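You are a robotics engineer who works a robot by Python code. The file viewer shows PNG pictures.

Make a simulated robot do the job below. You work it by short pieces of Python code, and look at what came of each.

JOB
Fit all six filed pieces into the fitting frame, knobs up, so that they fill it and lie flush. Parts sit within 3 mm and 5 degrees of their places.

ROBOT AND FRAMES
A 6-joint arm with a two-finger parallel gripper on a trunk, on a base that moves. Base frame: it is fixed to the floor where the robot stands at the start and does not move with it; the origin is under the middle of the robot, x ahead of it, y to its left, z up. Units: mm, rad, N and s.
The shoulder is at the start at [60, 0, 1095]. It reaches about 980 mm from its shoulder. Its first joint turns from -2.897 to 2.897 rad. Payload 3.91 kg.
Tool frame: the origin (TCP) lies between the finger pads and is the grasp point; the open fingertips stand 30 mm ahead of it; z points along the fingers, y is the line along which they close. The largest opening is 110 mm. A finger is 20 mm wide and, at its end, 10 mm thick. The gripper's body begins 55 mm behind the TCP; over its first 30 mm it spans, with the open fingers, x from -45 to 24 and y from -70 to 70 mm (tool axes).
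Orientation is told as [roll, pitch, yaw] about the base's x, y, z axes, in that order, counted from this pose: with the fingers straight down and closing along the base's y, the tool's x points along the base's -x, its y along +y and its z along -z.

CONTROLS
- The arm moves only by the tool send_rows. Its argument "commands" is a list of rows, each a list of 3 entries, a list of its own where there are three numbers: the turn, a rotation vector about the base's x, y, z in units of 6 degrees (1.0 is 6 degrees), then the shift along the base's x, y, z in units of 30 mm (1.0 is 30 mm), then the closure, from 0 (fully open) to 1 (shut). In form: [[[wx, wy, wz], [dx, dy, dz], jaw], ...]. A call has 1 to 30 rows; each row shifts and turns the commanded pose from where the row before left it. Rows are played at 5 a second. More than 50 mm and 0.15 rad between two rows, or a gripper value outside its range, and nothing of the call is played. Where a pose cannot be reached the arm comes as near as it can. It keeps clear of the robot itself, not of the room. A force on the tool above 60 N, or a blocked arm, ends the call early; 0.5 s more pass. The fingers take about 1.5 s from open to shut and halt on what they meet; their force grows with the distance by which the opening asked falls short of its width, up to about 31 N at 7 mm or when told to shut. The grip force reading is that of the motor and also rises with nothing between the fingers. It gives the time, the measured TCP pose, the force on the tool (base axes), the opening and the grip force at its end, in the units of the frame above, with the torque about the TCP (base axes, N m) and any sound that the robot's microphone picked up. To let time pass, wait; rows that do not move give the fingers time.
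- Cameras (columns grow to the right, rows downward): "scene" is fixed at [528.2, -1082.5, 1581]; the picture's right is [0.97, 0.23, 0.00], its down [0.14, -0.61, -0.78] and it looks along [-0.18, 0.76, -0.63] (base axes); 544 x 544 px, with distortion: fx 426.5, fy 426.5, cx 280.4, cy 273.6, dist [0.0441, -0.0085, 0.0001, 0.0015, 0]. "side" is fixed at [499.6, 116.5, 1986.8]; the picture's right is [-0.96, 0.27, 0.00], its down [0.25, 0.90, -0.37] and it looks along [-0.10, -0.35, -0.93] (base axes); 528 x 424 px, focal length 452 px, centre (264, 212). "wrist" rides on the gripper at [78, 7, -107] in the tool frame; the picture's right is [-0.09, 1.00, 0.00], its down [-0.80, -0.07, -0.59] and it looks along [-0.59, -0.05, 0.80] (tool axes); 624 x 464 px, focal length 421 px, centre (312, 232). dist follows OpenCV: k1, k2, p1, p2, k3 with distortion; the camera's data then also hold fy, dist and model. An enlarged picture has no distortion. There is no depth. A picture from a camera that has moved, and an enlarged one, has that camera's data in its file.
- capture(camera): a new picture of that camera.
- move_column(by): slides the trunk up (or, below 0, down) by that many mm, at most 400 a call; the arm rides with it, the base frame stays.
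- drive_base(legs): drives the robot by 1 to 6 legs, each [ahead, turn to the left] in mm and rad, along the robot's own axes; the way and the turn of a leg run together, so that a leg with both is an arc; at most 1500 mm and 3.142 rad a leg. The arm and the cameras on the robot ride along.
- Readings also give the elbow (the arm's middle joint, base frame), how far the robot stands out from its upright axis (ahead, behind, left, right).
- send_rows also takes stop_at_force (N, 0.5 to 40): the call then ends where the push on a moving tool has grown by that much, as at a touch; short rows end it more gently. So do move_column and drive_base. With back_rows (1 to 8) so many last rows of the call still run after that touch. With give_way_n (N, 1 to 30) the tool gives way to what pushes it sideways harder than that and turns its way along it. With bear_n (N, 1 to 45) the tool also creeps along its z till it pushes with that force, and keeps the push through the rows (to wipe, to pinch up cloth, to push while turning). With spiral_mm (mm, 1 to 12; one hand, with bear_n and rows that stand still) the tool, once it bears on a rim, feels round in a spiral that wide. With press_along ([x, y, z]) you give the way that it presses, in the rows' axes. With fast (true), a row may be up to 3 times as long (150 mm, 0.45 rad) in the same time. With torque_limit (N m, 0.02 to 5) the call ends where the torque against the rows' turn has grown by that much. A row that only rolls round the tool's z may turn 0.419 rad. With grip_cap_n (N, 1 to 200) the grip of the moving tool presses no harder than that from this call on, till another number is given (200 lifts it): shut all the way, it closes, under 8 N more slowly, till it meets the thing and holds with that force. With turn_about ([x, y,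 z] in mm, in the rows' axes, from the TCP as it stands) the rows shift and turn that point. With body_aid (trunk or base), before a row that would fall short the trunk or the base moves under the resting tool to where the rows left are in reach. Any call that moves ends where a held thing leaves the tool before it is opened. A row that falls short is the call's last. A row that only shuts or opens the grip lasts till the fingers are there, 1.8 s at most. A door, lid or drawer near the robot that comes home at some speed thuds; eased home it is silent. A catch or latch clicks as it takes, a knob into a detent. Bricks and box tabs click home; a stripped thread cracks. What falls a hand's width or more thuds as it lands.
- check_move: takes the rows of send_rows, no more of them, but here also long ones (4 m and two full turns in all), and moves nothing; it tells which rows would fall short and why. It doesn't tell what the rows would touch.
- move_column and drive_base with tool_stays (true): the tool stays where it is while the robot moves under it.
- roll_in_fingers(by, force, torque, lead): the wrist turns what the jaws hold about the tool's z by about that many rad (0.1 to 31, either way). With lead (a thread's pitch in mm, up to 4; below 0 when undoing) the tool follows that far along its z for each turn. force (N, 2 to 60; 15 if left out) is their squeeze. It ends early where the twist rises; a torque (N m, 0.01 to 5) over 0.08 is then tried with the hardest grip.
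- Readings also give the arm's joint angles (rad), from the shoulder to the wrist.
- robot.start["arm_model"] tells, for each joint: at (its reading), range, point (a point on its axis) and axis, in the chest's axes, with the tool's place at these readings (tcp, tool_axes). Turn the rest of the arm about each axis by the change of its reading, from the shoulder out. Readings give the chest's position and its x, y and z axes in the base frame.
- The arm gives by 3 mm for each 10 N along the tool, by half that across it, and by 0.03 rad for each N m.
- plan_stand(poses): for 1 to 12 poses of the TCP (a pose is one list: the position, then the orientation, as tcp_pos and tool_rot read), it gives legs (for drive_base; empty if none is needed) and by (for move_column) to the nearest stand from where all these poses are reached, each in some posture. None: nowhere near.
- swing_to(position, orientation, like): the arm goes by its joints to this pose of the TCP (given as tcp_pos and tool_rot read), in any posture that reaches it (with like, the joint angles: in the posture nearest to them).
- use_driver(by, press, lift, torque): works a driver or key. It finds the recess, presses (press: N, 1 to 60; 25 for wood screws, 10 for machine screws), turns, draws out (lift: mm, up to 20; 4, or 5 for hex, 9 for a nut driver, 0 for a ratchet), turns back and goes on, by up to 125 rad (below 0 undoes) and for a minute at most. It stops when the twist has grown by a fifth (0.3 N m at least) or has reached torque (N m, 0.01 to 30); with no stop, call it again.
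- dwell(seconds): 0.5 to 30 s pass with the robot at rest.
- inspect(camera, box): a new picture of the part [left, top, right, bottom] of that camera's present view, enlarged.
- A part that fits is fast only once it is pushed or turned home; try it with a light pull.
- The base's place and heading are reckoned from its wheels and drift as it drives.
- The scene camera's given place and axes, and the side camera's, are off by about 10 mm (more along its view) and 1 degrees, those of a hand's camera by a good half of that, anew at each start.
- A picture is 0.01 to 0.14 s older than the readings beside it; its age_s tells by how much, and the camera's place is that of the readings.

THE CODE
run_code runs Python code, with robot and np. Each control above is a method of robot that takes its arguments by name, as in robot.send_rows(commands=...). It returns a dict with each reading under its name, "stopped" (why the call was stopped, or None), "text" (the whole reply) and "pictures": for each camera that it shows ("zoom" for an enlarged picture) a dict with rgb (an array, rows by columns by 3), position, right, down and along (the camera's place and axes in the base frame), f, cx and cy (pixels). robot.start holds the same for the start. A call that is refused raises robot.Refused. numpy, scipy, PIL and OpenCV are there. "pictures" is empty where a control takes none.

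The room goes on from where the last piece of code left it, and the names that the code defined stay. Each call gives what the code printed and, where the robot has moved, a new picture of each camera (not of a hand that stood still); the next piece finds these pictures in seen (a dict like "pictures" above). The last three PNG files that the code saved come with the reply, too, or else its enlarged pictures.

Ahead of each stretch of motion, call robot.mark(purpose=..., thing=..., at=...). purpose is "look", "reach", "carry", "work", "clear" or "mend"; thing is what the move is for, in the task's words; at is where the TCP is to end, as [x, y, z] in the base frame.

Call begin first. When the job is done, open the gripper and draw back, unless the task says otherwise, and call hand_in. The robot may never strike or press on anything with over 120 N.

Request:
begin()

```text
The code runs in /workdir/runs/start0.
time_s: 0.0
tcp_pos: [-56.6, -422.3, 1198.0]
tool_rot: [0.0, 0.0, 0.0]
contact_force: [-0.5, 0.5, -0.2]
wrist_torque: [0.01, -0.01, 0.01]
width: 110.2
grip_force: 0.2
joint angles: [1.84, 0.099, 0.0, 1.808, 0.0, 1.234, -1.84]
elbow: [41.0, -75.1, 1485.5]
trunk travel left (down, up): [-520.0, 90.0]
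robot x, y, heading: [3.8, 1.2, -0.0]
stands out: [260.0, 260.0, 263.0, 493.0]
chest position: [-0.5, -0.4, 1095.2]
chest axes: [[1.0, 0.0, 0.0001], [0.0, 1.0, 0.0], [-0.0001, 0.0, 1.0]]
at 0 s; pictures: scene, wrist, side
```

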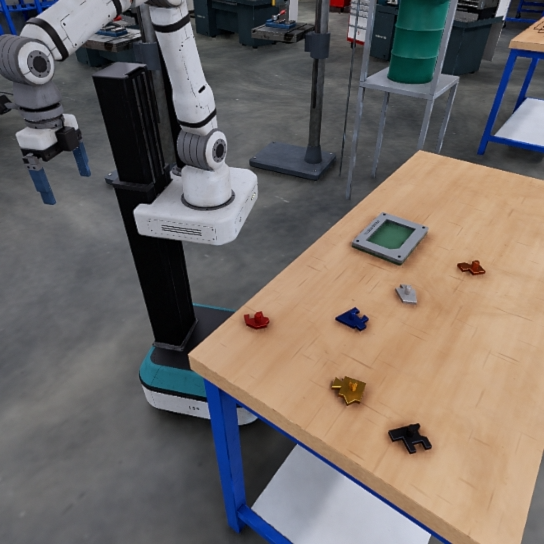

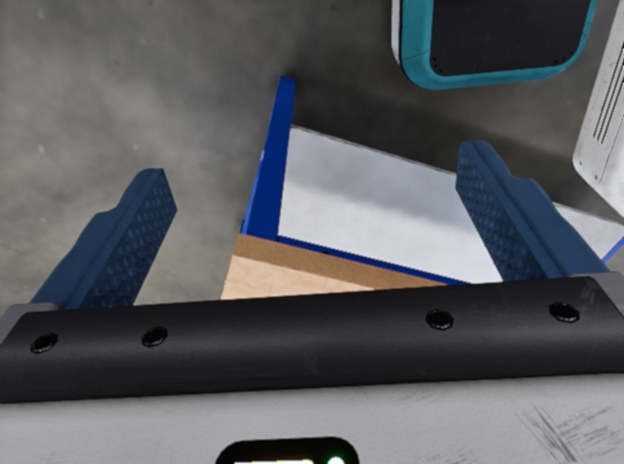

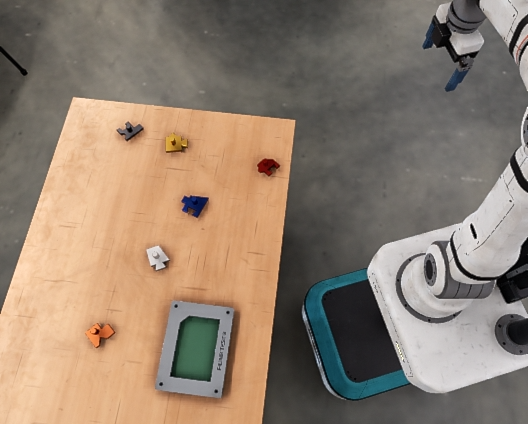

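```python
import numpy as np, cv2
from PIL import Image
print(robot.start.keys())
for k,v in robot.start.items():
    if k!='pictures': print(k, v)
for c,p in robot.start['pictures'].items():
    print(c,{k:(v if k!='rgb' else v.shape) for k,v in p.items()})
r=robot.inspect(camera='side',box=[140,285,255,410])
print({k:(v if k!='rgb' else v.shape) for k,v in r['pictures']['zoom'].items()})
```

```text
dict_keys(['stopped', 'text', 'time_s', 'tcp_pos', 'tool_rot', 'contact_force', 'wrist_torque', 'width', 'grip_force', 'joint angles', 'elbow', 'trunk travel left (down, up)', 'robot x, y, heading', 'stands out', 'chest position', 'chest axes', 'pictures', 'arm_model'])
stopped None
text time_s: 0.0
tcp_pos: [-56.6, -422.3, 1198.0]
tool_rot: [0.0, 0.0, 0.0]
contact_force: [-0.5, 0.5, -0.2]
wrist_torque: [0.01, -0.01, 0.01]
width: 110.2
grip_force: 0.2
joint angles: [1.84, 0.099, 0.0, 1.808, 0.0, 1.234, -1.84]
elbow: [41.0, -75.1, 1485.5]
trunk travel left (down, up): [-520.0, 90.0]
robot x, y, heading: [3.8, 1.2, -0.0]
stands out: [260.0, 260.0, 263.0, 493.0]
chest position: [-0.5, -0.4, 1095.2]
chest axes: [[1.0, 0.0, 0.0001], [0.0, 1.0, 0.0], [-0.0001, 0.0, 1.0]]
time_s 0.0
tcp_pos [-56.6, -422.3, 1198.0]
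tool_rot [0.0, 0.0, 0.0]
contact_force [-0.5, 0.5, -0.2]
wrist_torque [0.01, -0.01, 0.01]
width 110.2
grip_force 0.2
joint angles [1.84, 0.099, 0.0, 1.808, 0.0, 1.234, -1.84]
elbow [41.0, -75.1, 1485.5]
trunk travel left (down, up) [-520.0, 90.0]
robot x, y, heading [3.8, 1.2, -0.0]
stands out [260.0, 260.0, 263.0, 493.0]
chest position [-0.5, -0.4, 1095.2]
chest axes [[1.0, 0.0, 0.0001], [0.0, 1.0, 0.0], [-0.0001, 0.0, 1.0]]
arm_model {'at': [1.83958, 0.09983, 0.0, 1.80868, -0.00017, 1.23325, -1.83958], 'range': [[-2.86234, 2.86234], [-1.46608, 2.05949], [0.0, 0.0], [0.03491, 2.56563], [-2.86234, 2.86234], [-2.00713, 2.00713], [-3.00197, 3.00197]], 'point': [[60.1, 0.0, -159.9], [60.1, 0.0, 0.1], [56.9, -11.5, 119.6], [39.6, -74.6, 394.4], [6.6, -194.4, 390.9], [-56.5, -423.3, 307.5], [-56.5, -423.3, 237.5]], 'axis': [[-0.0001, 0.0, -1.0], [0.9641, -0.2656, -0.0001], [0.0, 0.0, 0.0], [0.9641, -0.2656, -0.0001], [-0.2506, -0.9097, -0.3312], [0.9641, -0.2655, -0.0002], [-0.0001, 0.0001, -1.0]], 'slides': [False, False, False, False, False, False, False], 'tcp': [-56.5, -423.3, 102.5], 'tool_axes': [[-1.0, -0.0001, 0.0001], [-0.0001, 1.0, 0.0001], [-0.0001, 0.0001, -1.0]]}
scene {'position': array([  528.2, -1082.5,  1581. ]), 'right': array([0.9741, 0.2262, 0.    ]), 'down': array([ 0.1428, -0.6149, -0.7756]), 'along': array([-0.1755,  0.7555, -0.6312]), 'f': 426.5, 'cx': 280.4, 'cy': 273.6, 'fy': 426.5, 'dist': array([ 0.0441, -0.0085,  0.0001,  0.0015,  0.    ]), 'model': 'radial', 'age_s': 0.021, 'rgb': (544, 544, 3)}
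wrist {'position': array([-133.9, -417.3, 1304.6]), 'right': array([8.720e-02, 9.962e-01, 4.000e-04]), 'down': array([ 0.8013, -0.0704,  0.5942]), 'along': array([ 0.5919, -0.0515, -0.8043]), 'f': 421.3, 'cx': 312.0, 'cy': 232.0, 'age_s': 0.016, 'rgb': (464, 624, 3)}
side {'position': array([ 499.6,  116.5, 1986.8]), 'right': array([-0.9625,  0.2712,  0.    ]), 'down': array([ 0.2523,  0.8956, -0.3665]), 'along': array([-0.0994, -0.3527, -0.9304]), 'f': 452.3, 'cx': 264.0, 'cy': 212.0, 'age_s': 0.024, 'rgb': (424, 528, 3)}
{'position': array([ 499.6,  116.5, 1986.8]), 'right': array([-0.9625,  0.2712,  0.    ]), 'down': array([ 0.2523,  0.8956, -0.3665]), 'along': array([-0.0994, -0.3527, -0.9304]), 'f': 1534.2, 'cx': 489.6, 'cy': -247.6, 'age_s': 0.024, 'rgb': (424, 528, 3)}
at 0 s; pictures: 002_zoom.png
```

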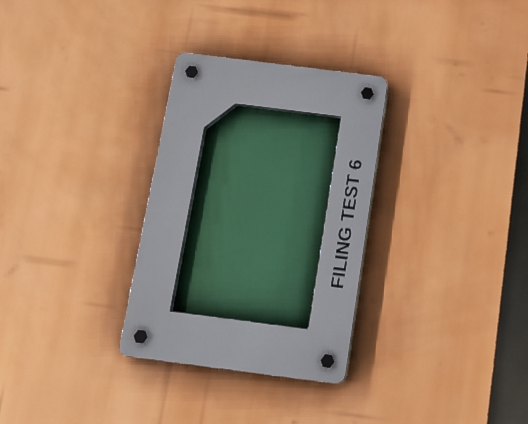

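```python
side_px={'black':(130,131),'yellow':(176,143),'red':(268,167),'blue':(195,205),'white':(158,257),'orange':(99,334),'frame':(196,349)}
scene_px={'black':(410,438),'yellow':(349,389),'red':(257,320),'blue':(352,319),'white':(406,293),'orange':(471,267),'frame':(390,238)}
Z={}
for n,(u,v) in side_px.items():
    h=(44,35.33) if n!='frame' else (66,53)
    r=robot.inspect(camera='side',box=[int(u-h[0]),int(v-h[1]),int(u+h[0]),int(v+h[1])])
    Z['side',n]=r['pictures']['zoom']
for n,(u,v) in scene_px.items():
    h=45
    r=robot.inspect(camera='scene',box=[u-h,v-h,u+h,v+h])
    Z['scene',n]=r['pictures']['zoom']
names=['black','yellow','red','blue','white','orange']
def mont(cam,crop,sc):
    ims=[]
    for n in names:
        a=Z[cam,n]['rgb'];H,W=a.shape[:2]
        a=a[H//2-crop:H//2+crop,W//2-crop:W//2+crop]
        ims.append(cv2.resize(a,None,fx=sc,fy=sc,interpolation=cv2.INTER_CUBIC))
    return np.vstack([np.hstack(ims[:3]),np.hstack(ims[3:])])
Image.fromarray(mont('side',110,2)).save('m_side.png')
Image.fromarray(mont('scene',150,1.5)).save('m_scene.png')
Image.fromarray(Z['scene','frame']['rgb']).save('fr.png')
for k,p in Z.items(): print(k,p['f'],p['cx'],p['cy'],p['rgb'].shape)
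```

```text
('side', 'black') 2701.1 1064.2 698.7 (424, 528, 3)
('side', 'yellow') 2701.1 789.5 627.0 (424, 528, 3)
('side', 'red') 2701.1 240.1 483.7 (424, 528, 3)
('side', 'blue') 2701.1 676.1 256.8 (424, 528, 3)
('side', 'white') 2701.1 897.0 -53.7 (424, 528, 3)
('side', 'orange') 2701.1 1249.4 -513.6 (424, 528, 3)
('side', 'frame') 1809.2 536.0 -336.0 (424, 528, 3)
('scene', 'black') 2606.7 -510.1 -720.9 (544, 544, 3)
('scene', 'yellow') 2590.0 -142.0 -424.7 (544, 544, 3)
('scene', 'red') 2580.6 413.3 -8.3 (544, 544, 3)
('scene', 'blue') 2585.4 -160.1 -2.6 (544, 544, 3)
('scene', 'white') 2585.4 -484.2 154.9 (544, 544, 3)
('scene', 'orange') 2594.8 -874.0 311.7 (544, 544, 3)
('scene', 'frame') 2585.4 -388.5 486.9 (544, 544, 3)
at 0 s; pictures: m_side.png, m_scene.png, fr.png
```

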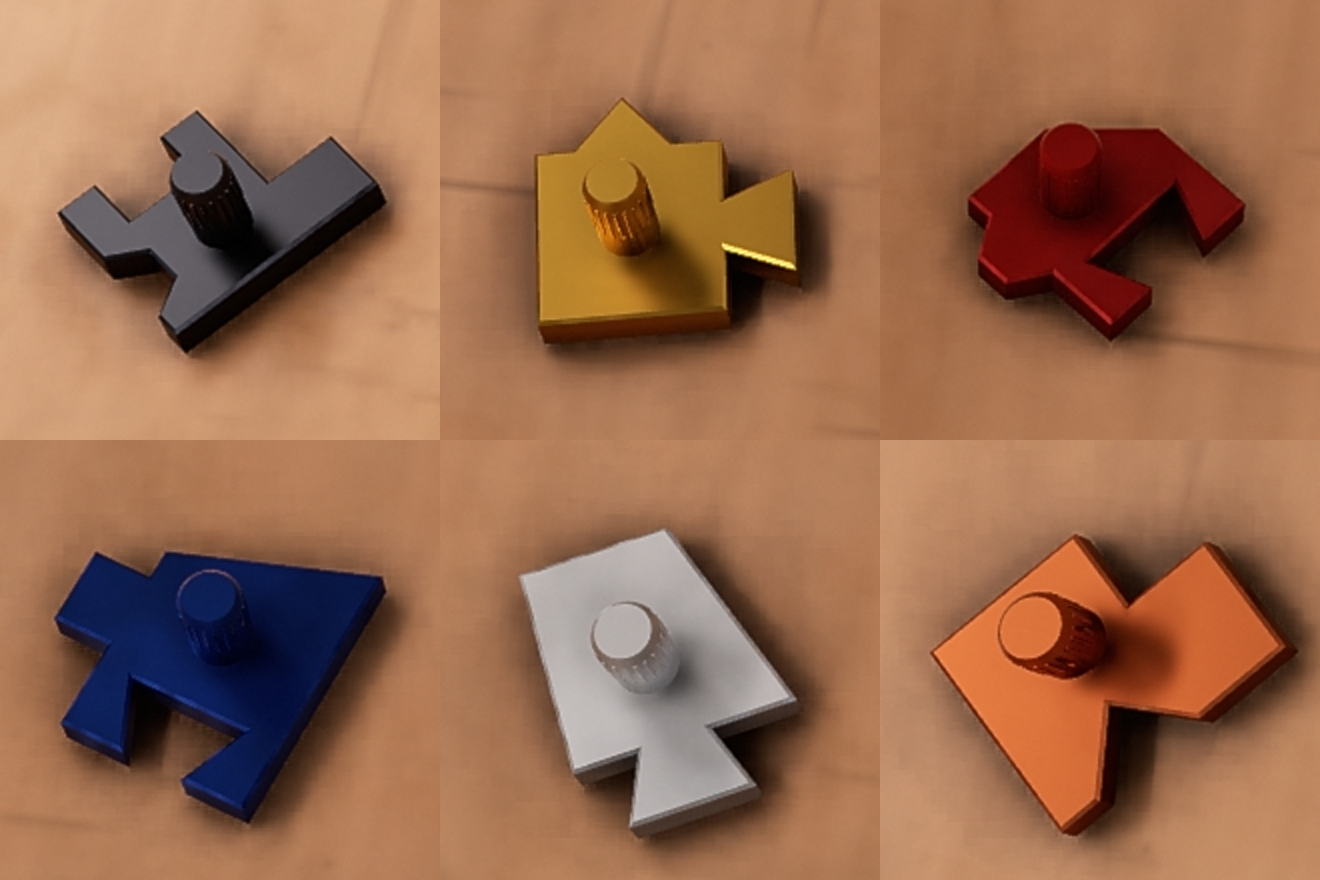

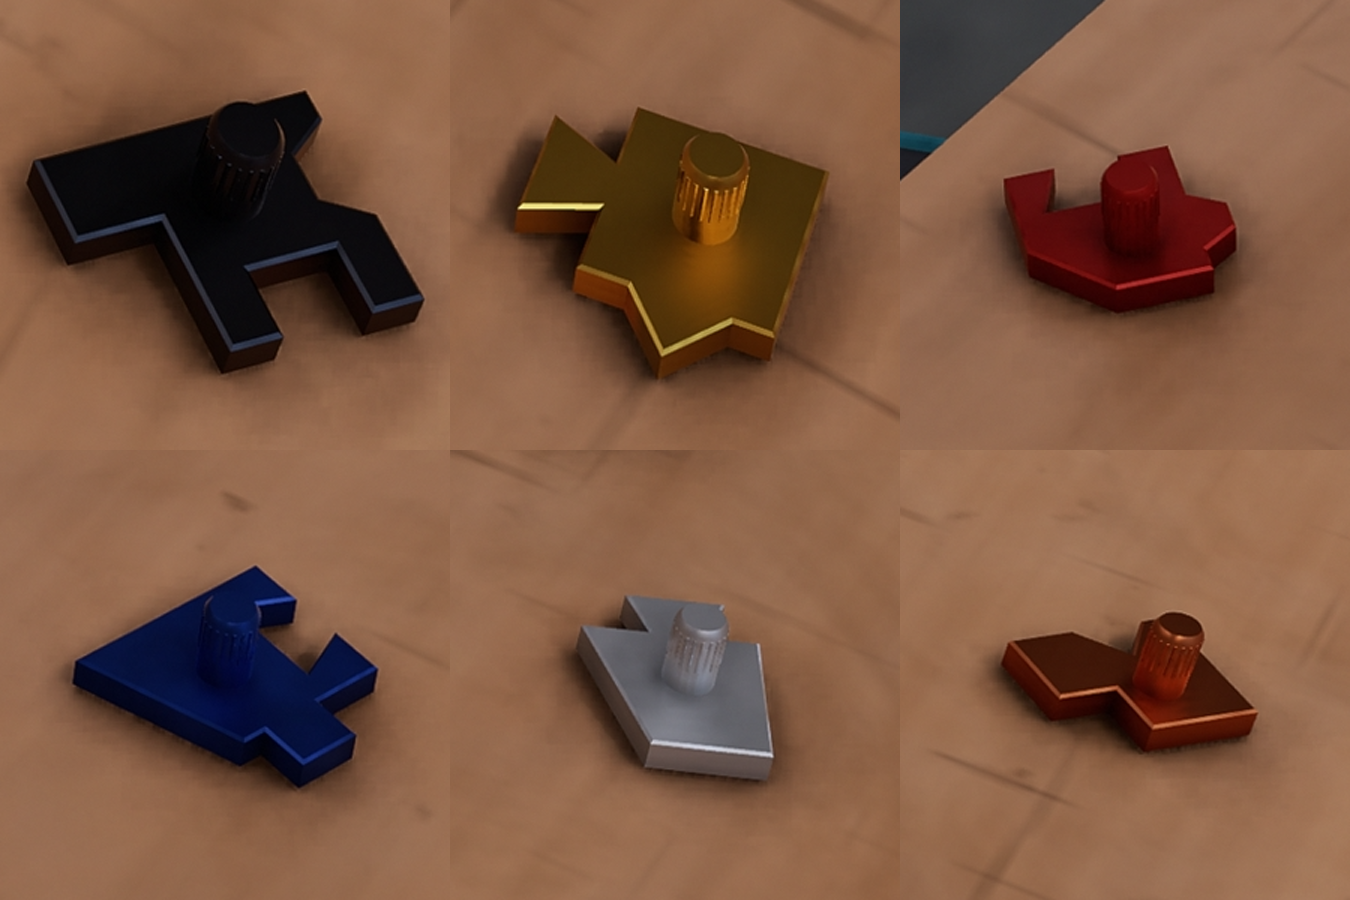

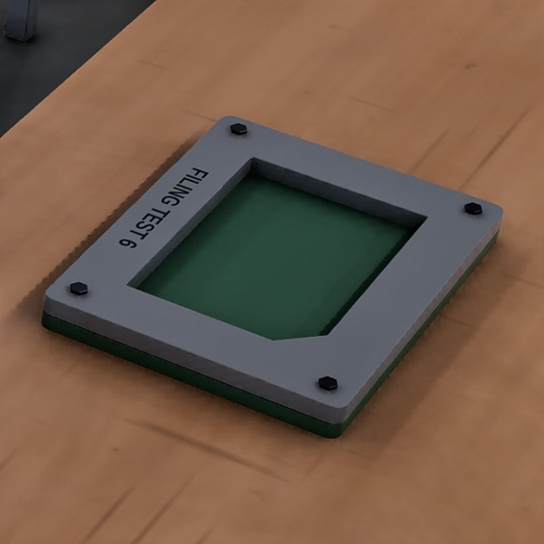

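```python
def ray(p,u,v):
    d=np.array(p['along'])+np.array(p['right'])*(u-p['cx'])/p['f']+np.array(p['down'])*(v-p['cy'])/p.get('fy',p['f'])
    return np.array(p['position'],float),d/np.linalg.norm(d)
def onz(p,u,v,z):
    o,d=ray(p,u,v); return o+d*(z-o[2])/d[2]
def proj(p,X):
    X=np.atleast_2d(X)-p['position']
    z=X@p['along']
    return np.stack([p['cx']+p['f']*(X@p['right'])/z,p['cy']+p.get('fy',p['f'])*(X@p['down'])/z],-1)
def tri(rays):
    A=np.zeros((3,3));b=np.zeros(3)
    for o,d in rays:
        M=np.eye(3)-np.outer(d,d);A+=M;b+=M@o
    X=np.linalg.solve(A,b)
    return X,[np.linalg.norm(np.cross(X-o,d)) for o,d in rays]
def ms(n,x,y):
    i=names.index(n); return ((x-440*(i%3))/2+264-110,(y-440*(i//3))/2+212-110)
def mc(n,x,y):
    i=names.index(n); return ((x-450*(i%3))/1.5+272-150,(y-450*(i//3))/1.5+272-150)
ks={'black':((198,171),(246,122)),'yellow':((613,180),(716,155)),'red':((1070,146),(1130,177)),'blue':((210,593),(233,608)),'white':((622,627),(703,617)),'orange':((1029,628),(1181,624))}
for n,(a,b) in ks.items():
    print(n,tri([ray(Z['side',n],*ms(n,*a)),ray(Z['scene',n],*mc(n,*b))]))
fs={'A':((171,311),(428,217)),'B':((307,328),(252,157)),'C':((340,116),(126,285)),'D':((237,103),(274,340)),'E':((204,128),(327,335))}
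for n,(a,b) in fs.items():
    print(n,tri([ray(Z['side','frame'],*a),ray(Z['scene','frame'],*b)]))
```

```text
black (array([ 665.97378575, -634.5853057 ,  913.35766849]), [np.float64(10.406324739608747), np.float64(10.40632473960835)])
yellow (array([ 558.8218217 , -564.06671613,  912.44814803]), [np.float64(9.309956211367222), np.float64(9.309956211367384)])
red (array([ 333.15948388, -434.46485728,  911.84599284]), [np.float64(7.429719891677259), np.float64(7.429719891677063)])
blue (array([ 539.35510371, -375.25565315,  911.53489872]), [np.float64(9.239547417545955), np.float64(9.239547417545968)])
white (array([ 662.85551264, -257.08026883,  911.03011786]), [np.float64(10.884833369528737), np.float64(10.88483336952887)])
orange (array([ 833.30296814, -112.50322545,  909.97956905]), [np.float64(12.505706753837773), np.float64(12.50570675383772)])
A (array([681.76843388,  27.31990115, 896.96002467]), [np.float64(7.671037920657202), np.float64(7.671037920657054)])
B (array([602.91982765,  56.96658767, 901.15269657]), [np.float64(13.866322548976004), np.float64(13.866322548976168)])
C (array([554.64164215, -53.73597285, 890.64302702]), [np.float64(17.764544743245146), np.float64(17.764544743245033)])
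D (array([618.10894653, -77.71862779, 887.06356415]), [np.float64(11.833246730834523), np.float64(11.833246730834379)])
E (array([640.81130125, -68.61761325, 887.39792468]), [np.float64(11.007647772070415), np.float64(11.007647772070392)])
at 0 s; pictures: none, as the robot has not moved
```

```python
fr0=robot.inspect(camera='side',box=[140,285,255,410])['pictures']['zoom']
for n,(a,b) in fs.items():
    print(n,tri([ray(fr0,*a),ray(Z['scene','frame'],*b)]))
# outlines (top faces) in montage px
os_={'black':[(58,213),(95,185),(130,221),(182,185),(161,137),(196,110),(268,183),(331,137),(378,183),(178,334),(160,314),(175,277),(149,250),(105,258)],
'yellow':[(535,155),(577,152),(622,98),(669,143),(722,141),(723,201),(793,170),(797,269),(724,249),(727,309),(538,323)],
'red':[(968,196),(1046,127),(1160,128),(1244,205),(1200,237),(1176,180),(1087,259),(1151,288),(1112,321),(1055,269),(1008,278),(979,256),(990,215)],
'blue':[(54,618),(97,552),(150,576),(167,551),(382,576),(246,806),(183,779),(248,731),(130,676),(123,748),(61,723),(107,645)],
'white':[(519,576),(665,529),(797,700),(710,727),(756,786),(630,826),(638,750),(573,772)],
'orange':[(931,653),(1076,534),(1127,607),(1205,542),(1286,652),(1203,715),(1107,703),(1102,800),(1063,830)]}
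poly0={n:np.array([onz(Z['side',n],*ms(n,*q),893)[:2] for q in os_[n]]) for n in names}
knob0={n:onz(Z['side',n],*ms(n,*ks[n][0]),911)[:2] for n in names}
poly0['frame']=np.array([onz(fr0,*fs[k][0],900)[:2] for k in 'ABCDE'])
np.set_printoptions(precision=2,suppress=True,linewidth=160)
for n,P in poly0.items():
    e=np.roll(P,-1,0)-P
    print(n,'knob',knob0.get(n)); print(' len',np.linalg.norm(e,axis=1)); print(' ang',np.degrees(np.arctan2(e[:,1],e[:,0])))
def rect(p,c,z,half,s):
    # top view: image right = +x, up = +y
    g=(np.arange(int(2*half*s))+0.0)/s-half
    X,Y=np.meshgrid(c[0]+g,c[1]-g)
    uv=proj(p,np.stack([X.ravel(),Y.ravel(),np.full(X.size,z)],1)).astype(np.float32)
    return cv2.remap(p['rgb'],uv[:,0].reshape(X.shape),uv[:,1].reshape(X.shape),cv2.INTER_CUBIC)
ims=[rect(Z['side',n],knob0[n],893,50,4) for n in names]
Image.fromarray(np.vstack([np.hstack(ims[:3]),np.hstack(ims[3:])])).save('r.png')
Image.fromarray(rect(fr0,poly0['frame'].mean(0),900,110,4)).save('rf.png')
```

```text
A (array([685.72995597,  31.74111063, 894.86955386]), [np.float64(11.11005292049368), np.float64(11.110052920493581)])
B (array([600.69226659,  66.40792234, 895.12086154]), [np.float64(11.108579807640501), np.float64(11.108579807640423)])
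C (array([547.2984976 , -62.65355509, 895.85014146]), [np.float64(10.467302303340173), np.float64(10.467302303340352)])
D (array([615.20529736, -90.60647251, 895.70737822]), [np.float64(9.913070651333173), np.float64(9.91307065133316)])
E (array([639.80659215, -79.98213966, 895.21117461]), [np.float64(11.144682680237663), np.float64(11.144682680237338)])
black knob [ 676.91 -637.71]
 len [10.89 13.53 14.79 14.61 10.51 27.68 18.48 17.61 58.79  7.16 10.19 10.01 10.26 17.39]
 ang [-151.36  117.95 -154.33  -79.71 -150.75  117.96 -152.81  118.64   28.04  -63.87 -119.25  -62.27   -3.6   -60.12]
yellow knob [ 568.24 -565.06]
 len [ 9.75 17.3  16.94 12.33 16.08 17.76 26.36 17.99 15.85 43.34 44.59]
 ang [ 168.99 -138.66  118.63  166.76   78.93 -168.02   79.83  -32.77   80.59  -10.9  -100.29]
red knob [ 340.5  -433.39]
 len [25.   26.01 27.3  12.93 15.42 28.5  16.15 12.09 18.28 10.84  8.59 10.66  6.96]
 ang [-150.81  163.7   118.11   23.14  -85.6    28.92  137.41   27.38  -61.23   -3.68  -55.87 -118.98  -59.66]
blue knob [ 548.62 -375.38]
 len [17.92 13.36  6.9  48.12 60.62 15.36 17.56 29.51 16.94 15.07 20.44 13.66]
 ang [-133.8   138.69 -135.16  157.09   47.78  -39.85 -156.03  -41.77   72.67  -38.62 -131.42  -43.8 ]
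white knob [ 673.89 -257.87]
 len [31.62 48.36 18.62 16.48 26.8  16.18 13.92 45.07]
 ang [-176.64  113.78    2.44  114.28    2.75 -106.59    4.01  -85.93]
orange knob [ 846.08 -113.94]
 len [34.27 18.53 18.68 28.24 19.08 19.26 18.39  8.85 45.34]
 ang [-153.66  114.57 -153.42  115.56   23.29  -22.54   78.84   23.69  -63.37]
frame knob None
 len [ 91.63 139.28  72.81  27.78 120.25]
 ang [ 157.62 -112.72  -22.78   22.3    67.66]
at 0 s; pictures: r.png, rf.png
```

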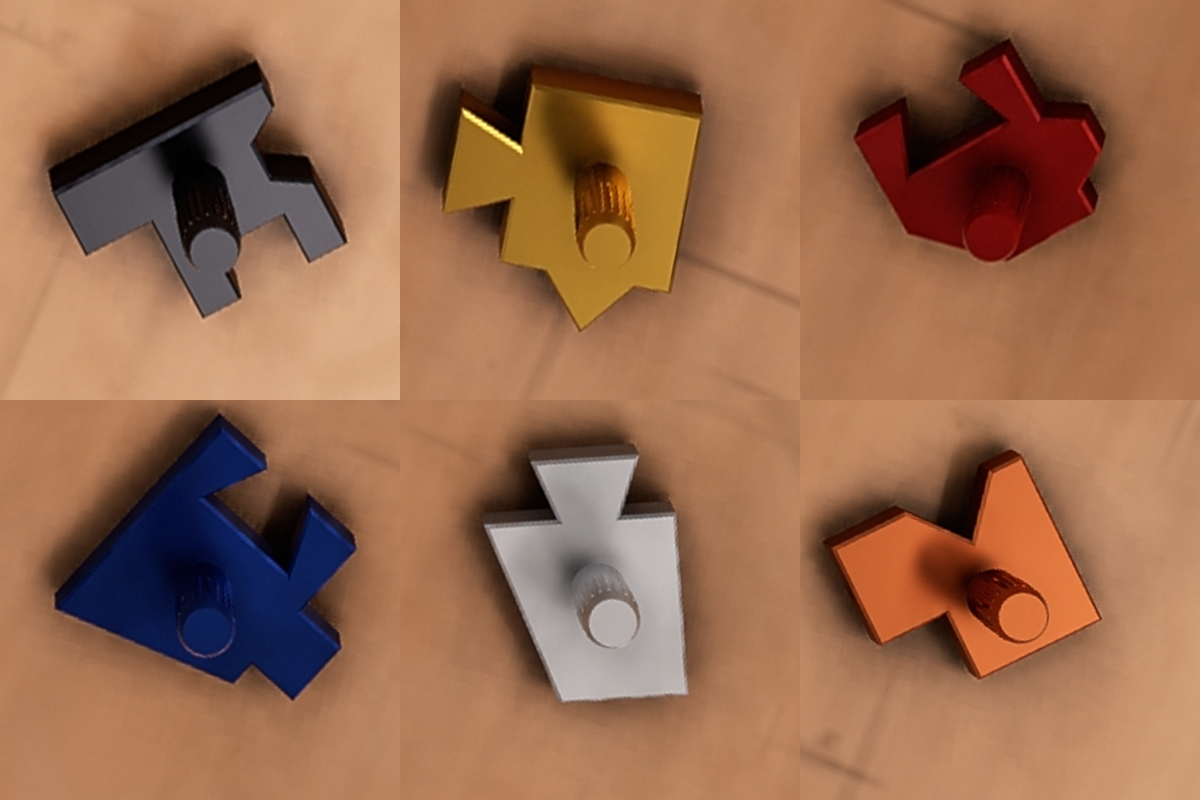

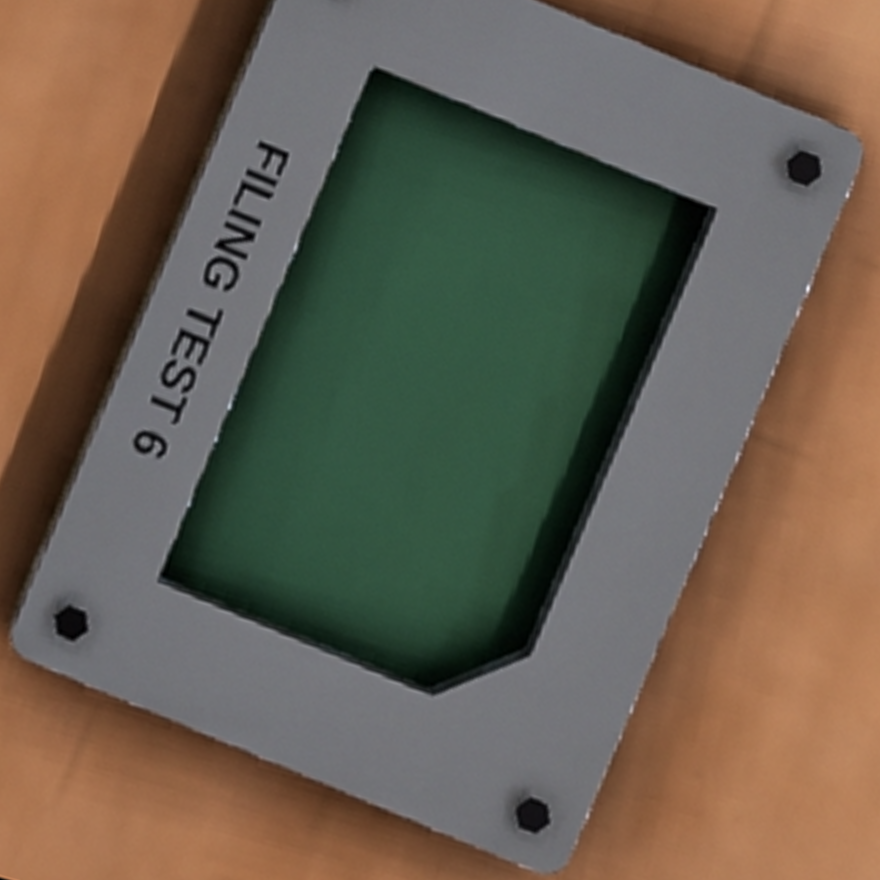

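```python
from scipy.spatial.transform import Rotation as Rot
from scipy.optimize import least_squares
R0=np.diag([-1.,1,-1])
def Rtool(rpy): return Rot.from_euler('xyz',rpy).as_matrix()@R0
S=robot.start
wl=robot.inspect(camera='wrist',box=[80,150,220,254])['pictures']['zoom']
wr=robot.inspect(camera='wrist',box=[420,125,560,229])['pictures']['zoom']
tips=np.array([[sx*10,sy*yy,30] for sy in(-1,1) for yy in (55.1,65.1) for sx in (1,-1)])
W=tips@Rtool(S['tool_rot']).T+S['tcp_pos']
def draw(p,pts,col=(255,0,0),im=None,sc=1):
    im=np.ascontiguousarray(p['rgb'].copy()) if im is None else im
    for q in proj(p,pts): cv2.circle(im,(int(q[0]*16*sc),int(q[1]*16*sc)),32,col,-1,cv2.LINE_AA,4)
    return im
Image.fromarray(np.hstack([draw(wl,W),draw(wr,W)])).save('w.png')
g1=robot.inspect(camera='scene',box=[5,115,105,215])['pictures']['zoom']
g2=robot.inspect(camera='side',box=[395,5,515,101])['pictures']['zoom']
b=np.zeros((544,528,3),np.uint8);b[:424]=draw(g2,W)
Image.fromarray(np.hstack([draw(g1,W),b])).save('g.png')
print(proj(wl,W),proj(wr,W),proj(g1,W),proj(g2,W))
t1=robot.inspect(camera='scene',box=[120,290,374,544])['pictures']['zoom']
Image.fromarray(cv2.resize(t1['rgb'],None,fx=1.5,fy=1.5)).save('t.png')
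sd=S['pictures']['side']
for q in [(73,97),(296,120),(262,423)]: print(onz(sd,*q,880))
```

```text
[[ 369.72   82.91]
 [ 437.39  286.05]
 [ 249.93   92.49]
 [ 325.97  294.3 ]
 [1745.37  -27.02]
 [1713.    191.55]
 [1875.47  -37.42]
 [1833.28  182.64]] [[-1145.78   194.31]
 [-1078.11   397.45]
 [-1265.57   203.89]
 [-1189.53   405.7 ]
 [  229.87    84.38]
 [  197.5    302.95]
 [  359.97    73.98]
 [  317.78   294.04]] [[233.61 471.45]
 [283.89 477.95]
 [215.43 485.51]
 [266.11 492.13]
 [413.84 332.1 ]
 [460.18 337.45]
 [428.57 320.71]
 [474.58 325.97]] [[167.15 185.95]
 [131.23 194.34]
 [159.37 171.15]
 [123.56 179.48]
 [256.54 356.1 ]
 [219.39 365.15]
 [265.   372.2 ]
 [227.73 381.32]]
[ 820.72 -802.21  880.  ]
[ 216.62 -550.39  880.  ]
[522.27 180.72 880.  ]
at 0 s; pictures: w.png, g.png, t.png
```

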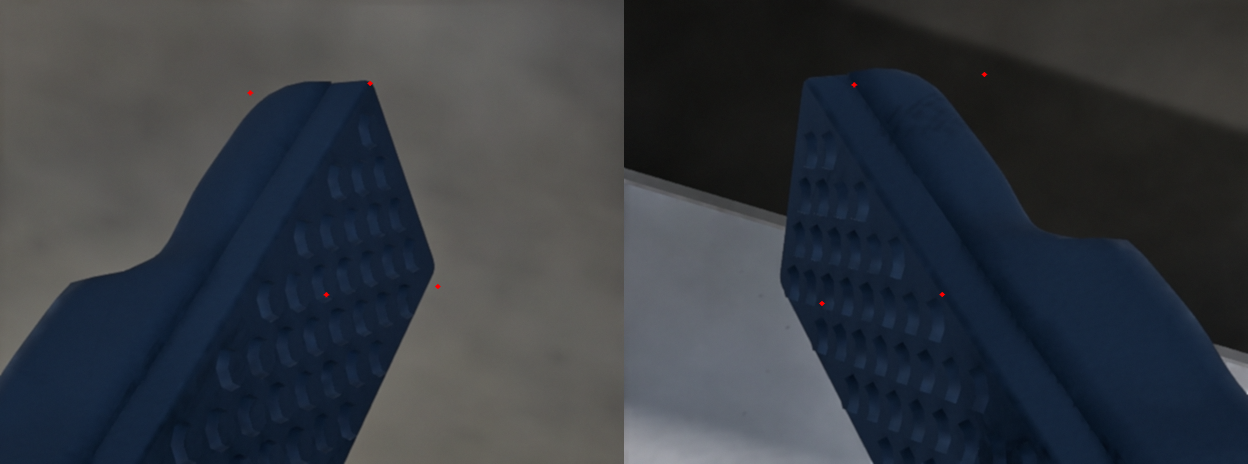

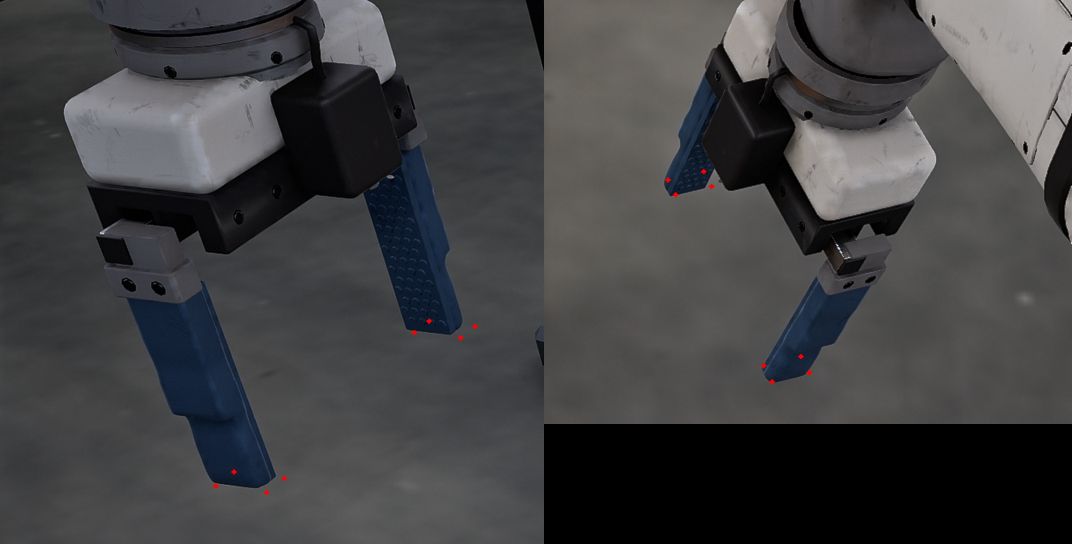

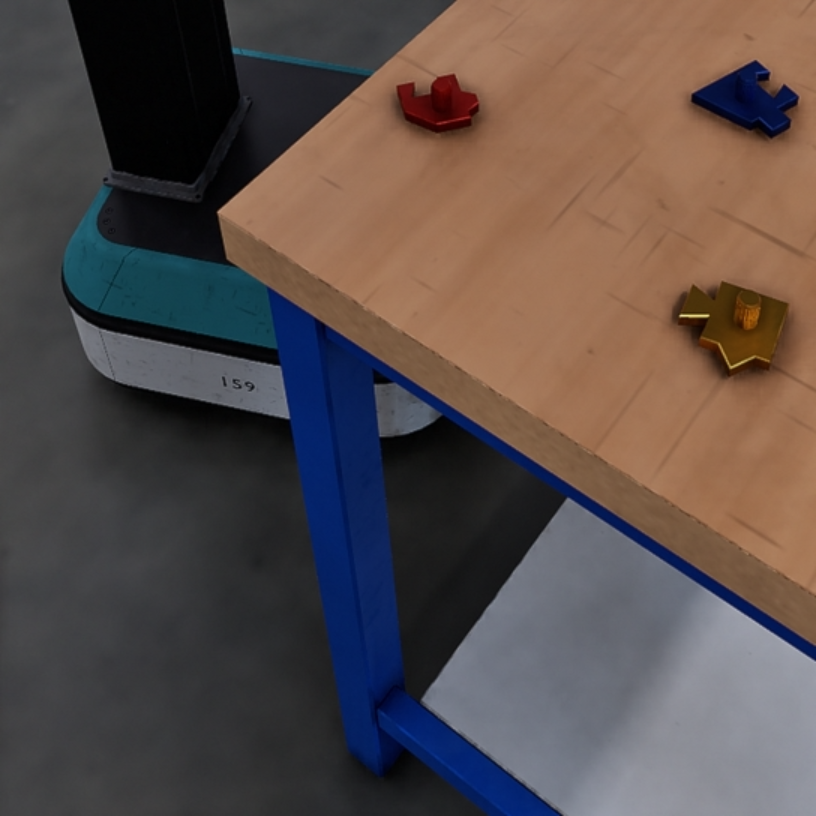

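```python
def R2(a): return np.array([[np.cos(a),-np.sin(a)],[np.sin(a),np.cos(a)]])
poly0={n:np.array([onz(Z['side',n],*ms(n,*q),887)[:2] for q in os_[n]]) for n in names}
poly0['frame']=np.array([onz(fr0,*fs[k][0],895)[:2] for k in 'ABCDE'])
# hidden vertex of black from the scene view
bs=[(421,293),(373,307),(335,243),(245,268),(279,332),(229,349),(163,216),(75,238),(35,160),(306,91),(320,113),(294,160),(319,199),(376,214)]
Pb=np.array([onz(Z['scene','black'],*mc('black',*q),887)[:2] for q in bs])
e=np.roll(Pb,-1,0)-Pb; print(np.linalg.norm(e,axis=1),np.degrees(np.arctan2(e[:,1],e[:,0])))
P=poly0['black']; P[3]=P[4]+(P[2]-P[1])
F=poly0['frame']; th=np.radians(67.45)
Fc=(F[0]+F[2])/2
Fl=(F-Fc)@R2(th); print(Fc,Fl)
rot0={'red':38.6,'black':-140.5,'orange':41.2,'yellow':77.8,'blue':19.5,'white':-116}
L={n:(poly0[n]-knob0[n])@R2(np.radians(rot0[n])-th).T for n in names}
a,b=Fl[0,0],-Fl[0,1];g=0.7
pos={}
pos['red']=np.array([-a+g-L['red'][[2,3],0].mean(),-b+g-L['red'][[0,1],1].mean()])
pos['orange']=np.array([a-g-L['orange'][[0,8],0].mean(),-b+g-L['orange'][[0,1],1].mean()])
pos['yellow']=np.array([a-g-L['yellow'][[0,10],0].mean(),b-g-L['yellow'][[9,10],1].mean()])
pos['white']=np.array([-a+g-L['white'][[0,7],0].mean(),b-g-L['white'][[0,1],1].mean()])
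pos['black']=np.array([(pos['red'][0]+L['red'][0,0]+pos['orange'][0]+L['orange'][1,0])/2-L['black'][[8,9],0].mean(),-b+g-L['black'][[8,9],1].mean()])
pos['blue']=np.array([(pos['white'][0]+L['white'][1,0]+pos['yellow'][0]+L['yellow'][9,0])/2-L['blue'][[4,5],0].mean(),b-g-L['blue'][[4,5],1].mean()])
cols={'red':(200,30,30),'black':(70,70,70),'orange':(240,130,40),'yellow':(220,190,30),'blue':(30,60,200),'white':(200,200,200)}
im=np.full((800,1200,3),255,np.uint8)
f=lambda P:((np.atleast_2d(P)*[8,-8]+[600,400])*16).astype(np.int32)
cv2.polylines(im,[f(Fl)],True,(0,0,0),1,cv2.LINE_AA,4)
for n in names:
    cv2.fillPoly(im,[f(L[n]+pos[n])],cols[n],cv2.LINE_AA,4)
    cv2.circle(im,tuple(int(x) for x in f(pos[n])[0]),7*8*16,(0,0,0),1,cv2.LINE_AA,4)
Image.fromarray(im).save('lay.png'); print(pos)
wp=S['pictures']['wrist']
for z in (150,200,250): print(z,[ (onz(wp,*q,z)[:2]@[0.9226,-0.3857]).round() for q in [(292,125),(455,172)]])
print([onz(sd,*q,935) for q in [(368,270),(385,243),(410,378),(430,392)]])
```

```text
[10.19 13.51 19.07 13.24 10.68 27.59 18.38 16.91 58.28  5.04 12.63  8.68 10.63 16.69] [-150.96  119.66 -151.42  -62.34 -148.67  116.49 -152.61  118.38   27.88  -58.97 -113.86  -58.18   -4.03  -62.14]
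[627.41 -15.62] [[ 70.1  -46.24]
 [ 69.82  45.82]
 [-70.1   46.24]
 [-70.39 -26.91]
 [-50.7  -46.69]]
{'red': array([-42.57, -29.23]), 'orange': array([ 47.74, -28.54]), 'yellow': array([47.14, 23.62]), 'white': array([-48.4 ,  18.91]), 'black': array([  0.98, -30.21]), 'blue': array([-8.62, 21.65])}
150 [np.float64(504.0), np.float64(497.0)]
200 [np.float64(483.0), np.float64(477.0)]
250 [np.float64(463.0), np.float64(457.0)]
[array([189.29, -72.35, 935.  ]), array([ 125.78, -124.31,  935.  ]), array([186.02, 179.26, 935.  ]), array([155.36, 217.41, 935.  ])]
at 0 s; pictures: lay.png
```

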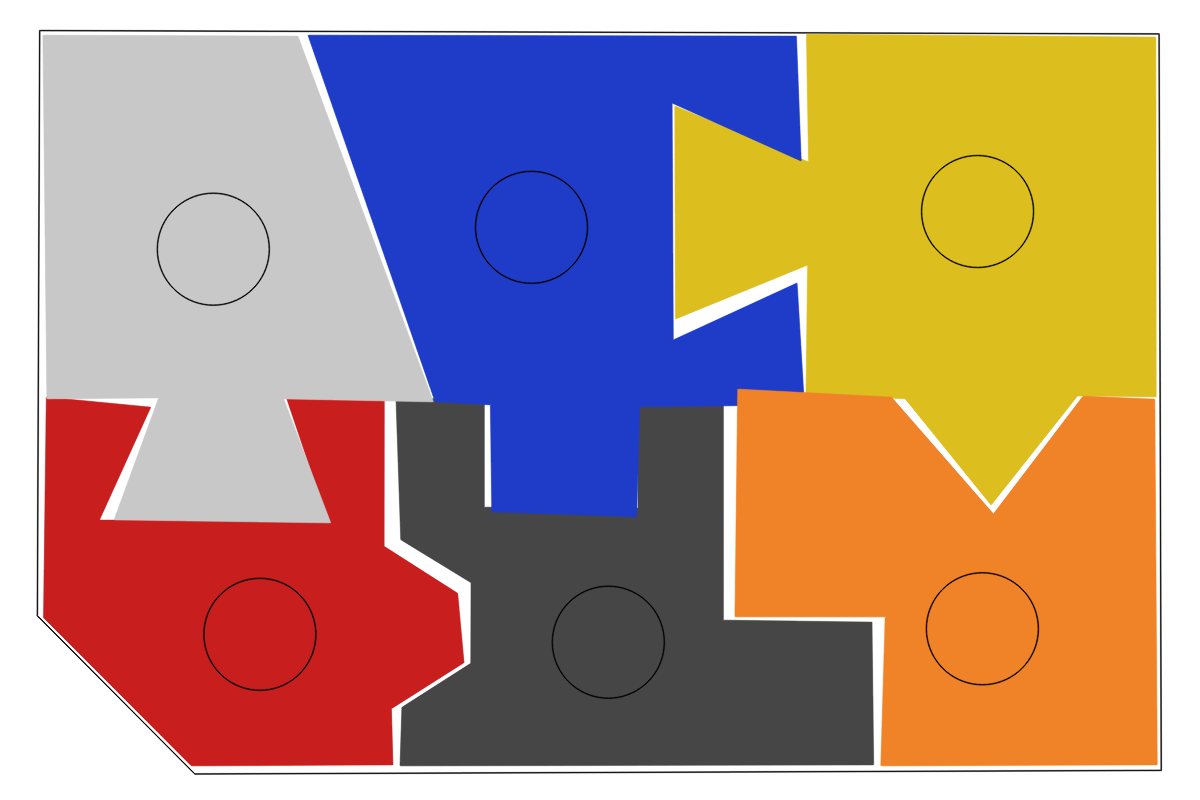

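```python
poses=[[*knob0[n],920,0,0,np.radians(-22.5-rot0[n]/2)] for n in names]+[[*knob0['black'],1020,0,0,0.5],[*knob0['orange'],1020,0,0,-0.5],[690,40,930,0,0,-0.4],[550,-60,930,0,0,-0.4]]
r=robot.plan_stand(poses=[[float(x) for x in p] for p in poses]); print(r['text'])
```

```text
legs: [[0.0, -0.785], [212.1, 0.0], [0.0, 0.524]]
by: 0.0
at 0 s; pictures: scene, wrist, side
```

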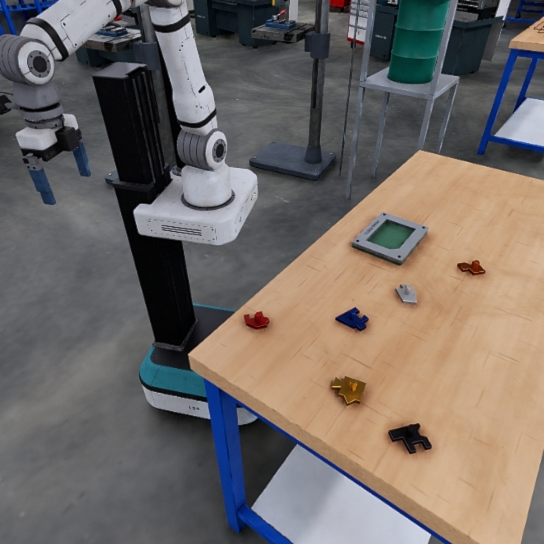

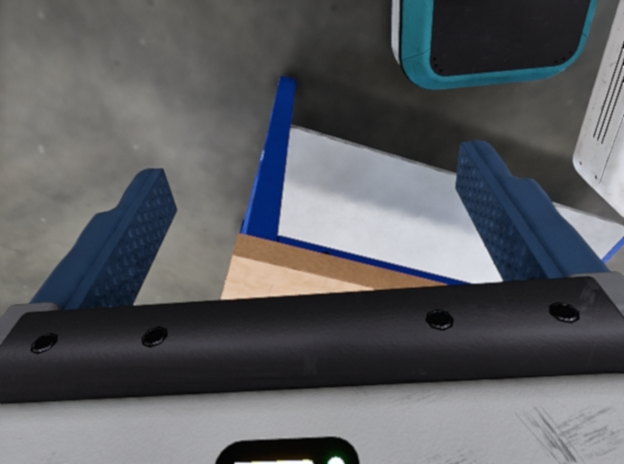

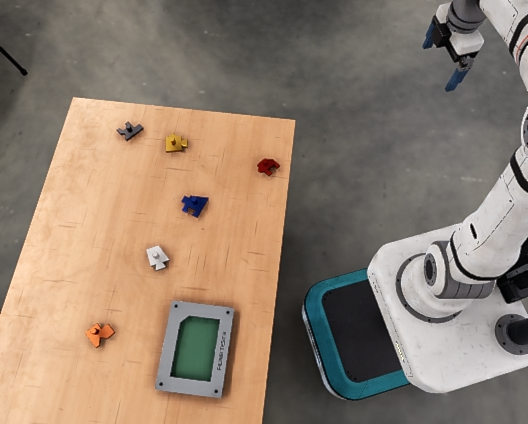

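```python
robot.mark(purpose='reach',thing='red filed piece',at=[338,-434,920])
r=robot.drive_base(legs=[[0,-0.93],[145,0.30]])
print(r['text']); last=r
```

```text
time_s: 4.5
tcp_pos: [-208.7, -421.6, 1197.3]
tool_rot: [-0.003, 0.0, -0.65]
contact_force: [0.0, 0.1, -0.4]
wrist_torque: [0.01, 0.0, -0.03]
width: 110.2
grip_force: 0.0
joint angles: [1.841, 0.099, 0.0, 1.808, 0.0, 1.232, -1.841]
elbow: [78.0, -202.9, 1489.7]
trunk travel left (down, up): [-520.0, 90.0]
robot x, y, heading: [91.1, -120.2, -0.655]
stands out: [260.0, 260.0, 263.0, 493.0]
chest position: [92.8, -120.0, 1094.4]
chest axes: [[0.7958, -0.6056, -0.0003], [0.6056, 0.7958, 0.0], [0.0002, -0.0001, 1.0]]
at 4 s; pictures: scene, wrist, side
```

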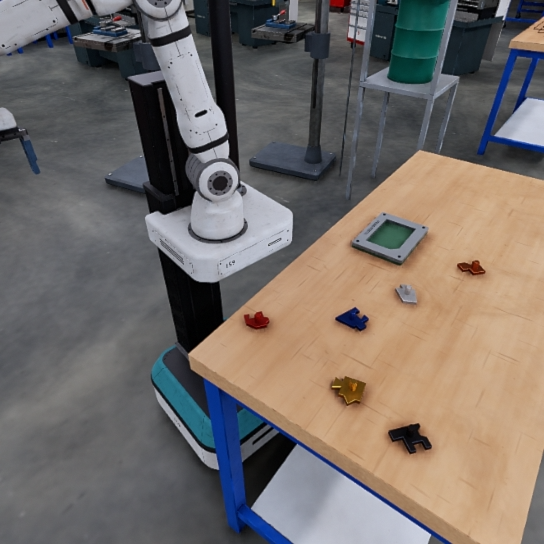

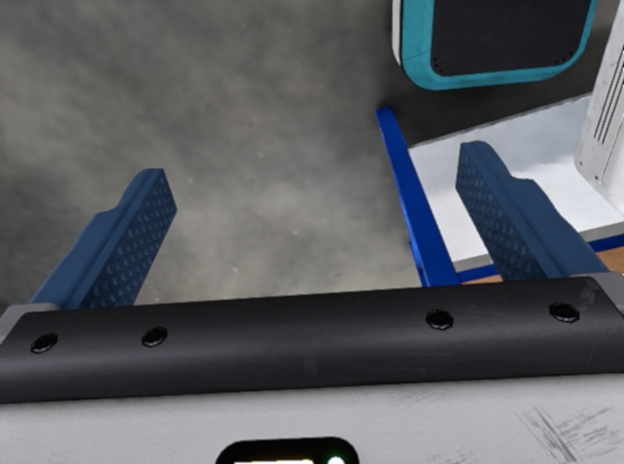

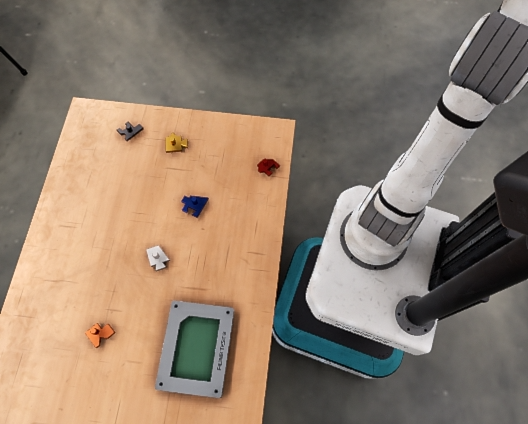

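```python
SH=np.array([140.5,-156.3])
cmd={'p':np.array(last['tcp_pos'],float),'R':Rot.from_euler('xyz',last['tool_rot']),'jaw':0.0}
LOG=[]
def jaw_of(w): return float(np.clip(1-w/110,0,1))
def rows_of(path):
    # path: list of (pos, Rotation, jaw)
    p,R=cmd['p'],cmd['R'];rows=[]
    for q,Q,j in path:
        rows.append([[float(x) for x in (Q*R.inv()).as_rotvec()/np.radians(6)],[float(x) for x in (np.array(q)-p)/30],float(j)])
        p,R=np.array(q,float),Q
    return rows
def play(path,**kw):
    global last
    r=robot.send_rows(commands=rows_of(path),**kw); last=r
    cmd['p'],cmd['R'],cmd['jaw']=np.array(path[-1][0],float),path[-1][1],path[-1][2]
    print('t',r['time_s'],'stopped',r['stopped'],'| cmd',cmd['p'],cmd['R'].as_euler('xyz').round(4).tolist(),'| tcp',r['tcp_pos'],r['tool_rot'],'F',r['contact_force'],'T',r['wrist_torque'],'w',r['width'],r['grip_force'])
    LOG.append({k:v for k,v in r.items() if k!='pictures'})
    return r
def Rz(a): return Rot.from_euler('z',a)
def ease(t): return t*t*(3-2*t)
def arc_path(goal,yaw,jaw,n):
    p0=cmd['p'];a=p0[:2]-SH;b=np.array(goal[:2])-SH
    a0,a1=np.arctan2(a[1],a[0]),np.arctan2(b[1],b[0]);r0,r1=np.linalg.norm(a),np.linalg.norm(b)
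    y0=cmd['R'].as_euler('xyz')[2];out=[]
    for i in range(1,n+1):
        s=ease(i/n);an=a0+(a1-a0)*s;rr=r0+(r1-r0)*s
        out.append((np.array([SH[0]+rr*np.cos(an),SH[1]+rr*np.sin(an),p0[2]+(goal[2]-p0[2])*s]),Rz(y0+(yaw-y0)*s),cmd['jaw']+(jaw-cmd['jaw'])*min(1,i/8)))
    return out
path=arc_path([336,-432,1040],np.radians(-61),jaw_of(44),22)
print(robot.check_move(commands=rows_of(path))['text'])
r=play(path);print(r['text'])
```

```text
every row is in reach
t 9.3 stopped None | cmd [ 336. -432. 1040.] [0.0, 0.0, -1.0647] | tcp [334.5, -432.1, 1041.8] [0.005, -0.001, -1.064] F [1.0, -0.4, 1.0] T [-0.03, -0.02, 0.0] w 44.1 0.1
time_s: 9.3
tcp_pos: [334.5, -432.1, 1041.8]
tool_rot: [0.005, -0.001, -1.064]
contact_force: [1.0, -0.4, 1.0]
wrist_torque: [-0.03, -0.02, 0.0]
width: 44.1
grip_force: 0.1
joint angles: [0.309, 0.056, 0.0, 2.344, 0.007, 0.74, 0.098]
elbow: [176.4, -207.5, 1489.8]
joints allow a turn about the tool's z of: [2.793, -2.967]
trunk travel left (down, up): [-520.0, 90.0]
robot x, y, heading: [91.0, -120.3, -0.655]
stands out: [438.0, 260.0, 263.0, 263.0]
chest position: [92.7, -120.1, 1094.4]
chest axes: [[0.7951, -0.6065, -0.0003], [0.6065, 0.7951, 0.0], [0.0002, -0.0002, 1.0]]
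at 9 s; pictures: scene, wrist, side
```

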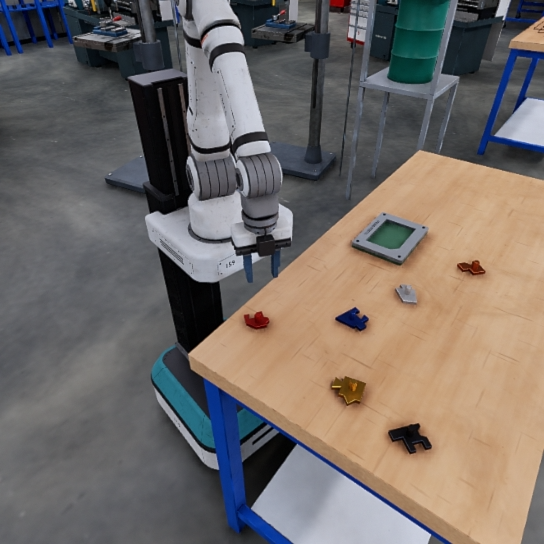

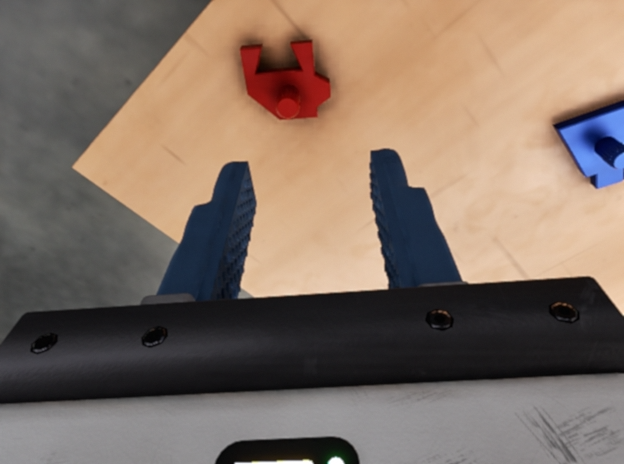

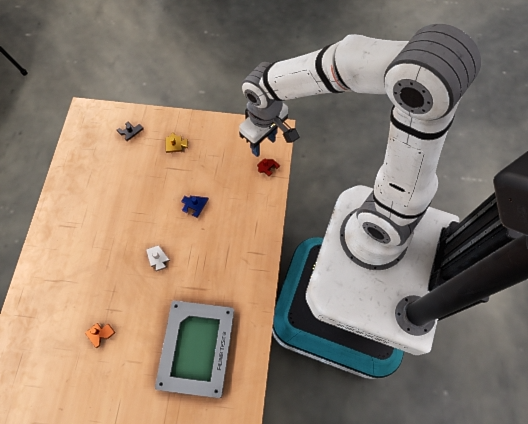

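```python
V={}
def zoom(cam,c,hw):
    asp={'wrist':464/624,'side':424/528,'scene':1}[cam];Wd,Ht={'wrist':(624,464),'side':(528,424),'scene':(544,544)}[cam]
    hh=hw*asp
    u=min(max(c[0],hw),Wd-hw);v=min(max(c[1],hh),Ht-hh)
    r=robot.inspect(camera=cam,box=[int(round(u-hw)),int(np.ceil(v-hh)),int(round(u+hw)),int(np.floor(v+hh))])
    p=r['pictures']['zoom'];p['tcp']=np.array(last['tcp_pos']);p['rot']=np.array(last['tool_rot']);p['width']=last['width']
    return p
def he(p,tcp=None,rot=None):
    tcp=p['tcp'] if tcp is None else tcp; rot=p['rot'] if rot is None else rot
    Rt=Rtool(rot);C=np.stack([p['right'],p['down'],p['along']],1)
    return Rt.T@(p['position']-np.array(tcp)),Rt.T@C
V['red1']=zoom('wrist',(286,80),62)
V['fl44']=zoom('wrist',(240,180),52);V['fr44']=zoom('wrist',(385,170),52)
print(he(V['red1']));print(he(S['pictures']['wrist'],S['tcp_pos'],S['tool_rot']))
c=robot.capture(camera='wrist');print(c['text'],c['pictures']['wrist']['position'],V['red1']['position'],last['pictures']['wrist']['position'])
Image.fromarray(cv2.resize(V['red1']['rgb'],None,fx=2,fy=2,interpolation=cv2.INTER_CUBIC)).save('a.png')
Image.fromarray(np.hstack([V['fl44']['rgb'],V['fr44']['rgb']])).save('b.png')
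V['sc1']=zoom('scene',(260,292),48);V['sd1']=zoom('side',(262,155),44)
print(V['sc1']['position'],V['sd1']['position'])
def tipsW(r):
    w=r['width']/2
    return np.array([[sx*9.3,sy*w,30] for sy in(-1,1) for sx in (1,-1)])@Rtool(r['tool_rot']).T+r['tcp_pos']
b=np.zeros((544,528,3),np.uint8);b[:424]=draw(V['sd1'],tipsW(last))
Image.fromarray(np.hstack([draw(V['sc1'],tipsW(last)),b])).save('g.png')
```

```text
(array([  76.1 ,    7.48, -104.44]), array([[-0.09, -0.8 , -0.59],
       [ 1.  , -0.07, -0.05],
       [-0.  , -0.59,  0.8 ]]))
(array([  77.3,    5. , -106.6]), array([[-0.09, -0.8 , -0.59],
       [ 1.  , -0.07, -0.05],
       [-0.  , -0.59,  0.8 ]]))
Traceback (most recent call last):
  File "code10", line 17, in <module>
    c=robot.capture(camera='wrist');print(c['text'],c['pictures']['wrist']['position'],V['red1']['position'],last['pictures']['wrist']['position'])
                                                                                                             ~~~~~~~~~~~~~~~~^^^^^^^^^
KeyError: 'wrist'
at 9 s; pictures: 030_zoom.png, 031_zoom.png, 032_zoom.png
```

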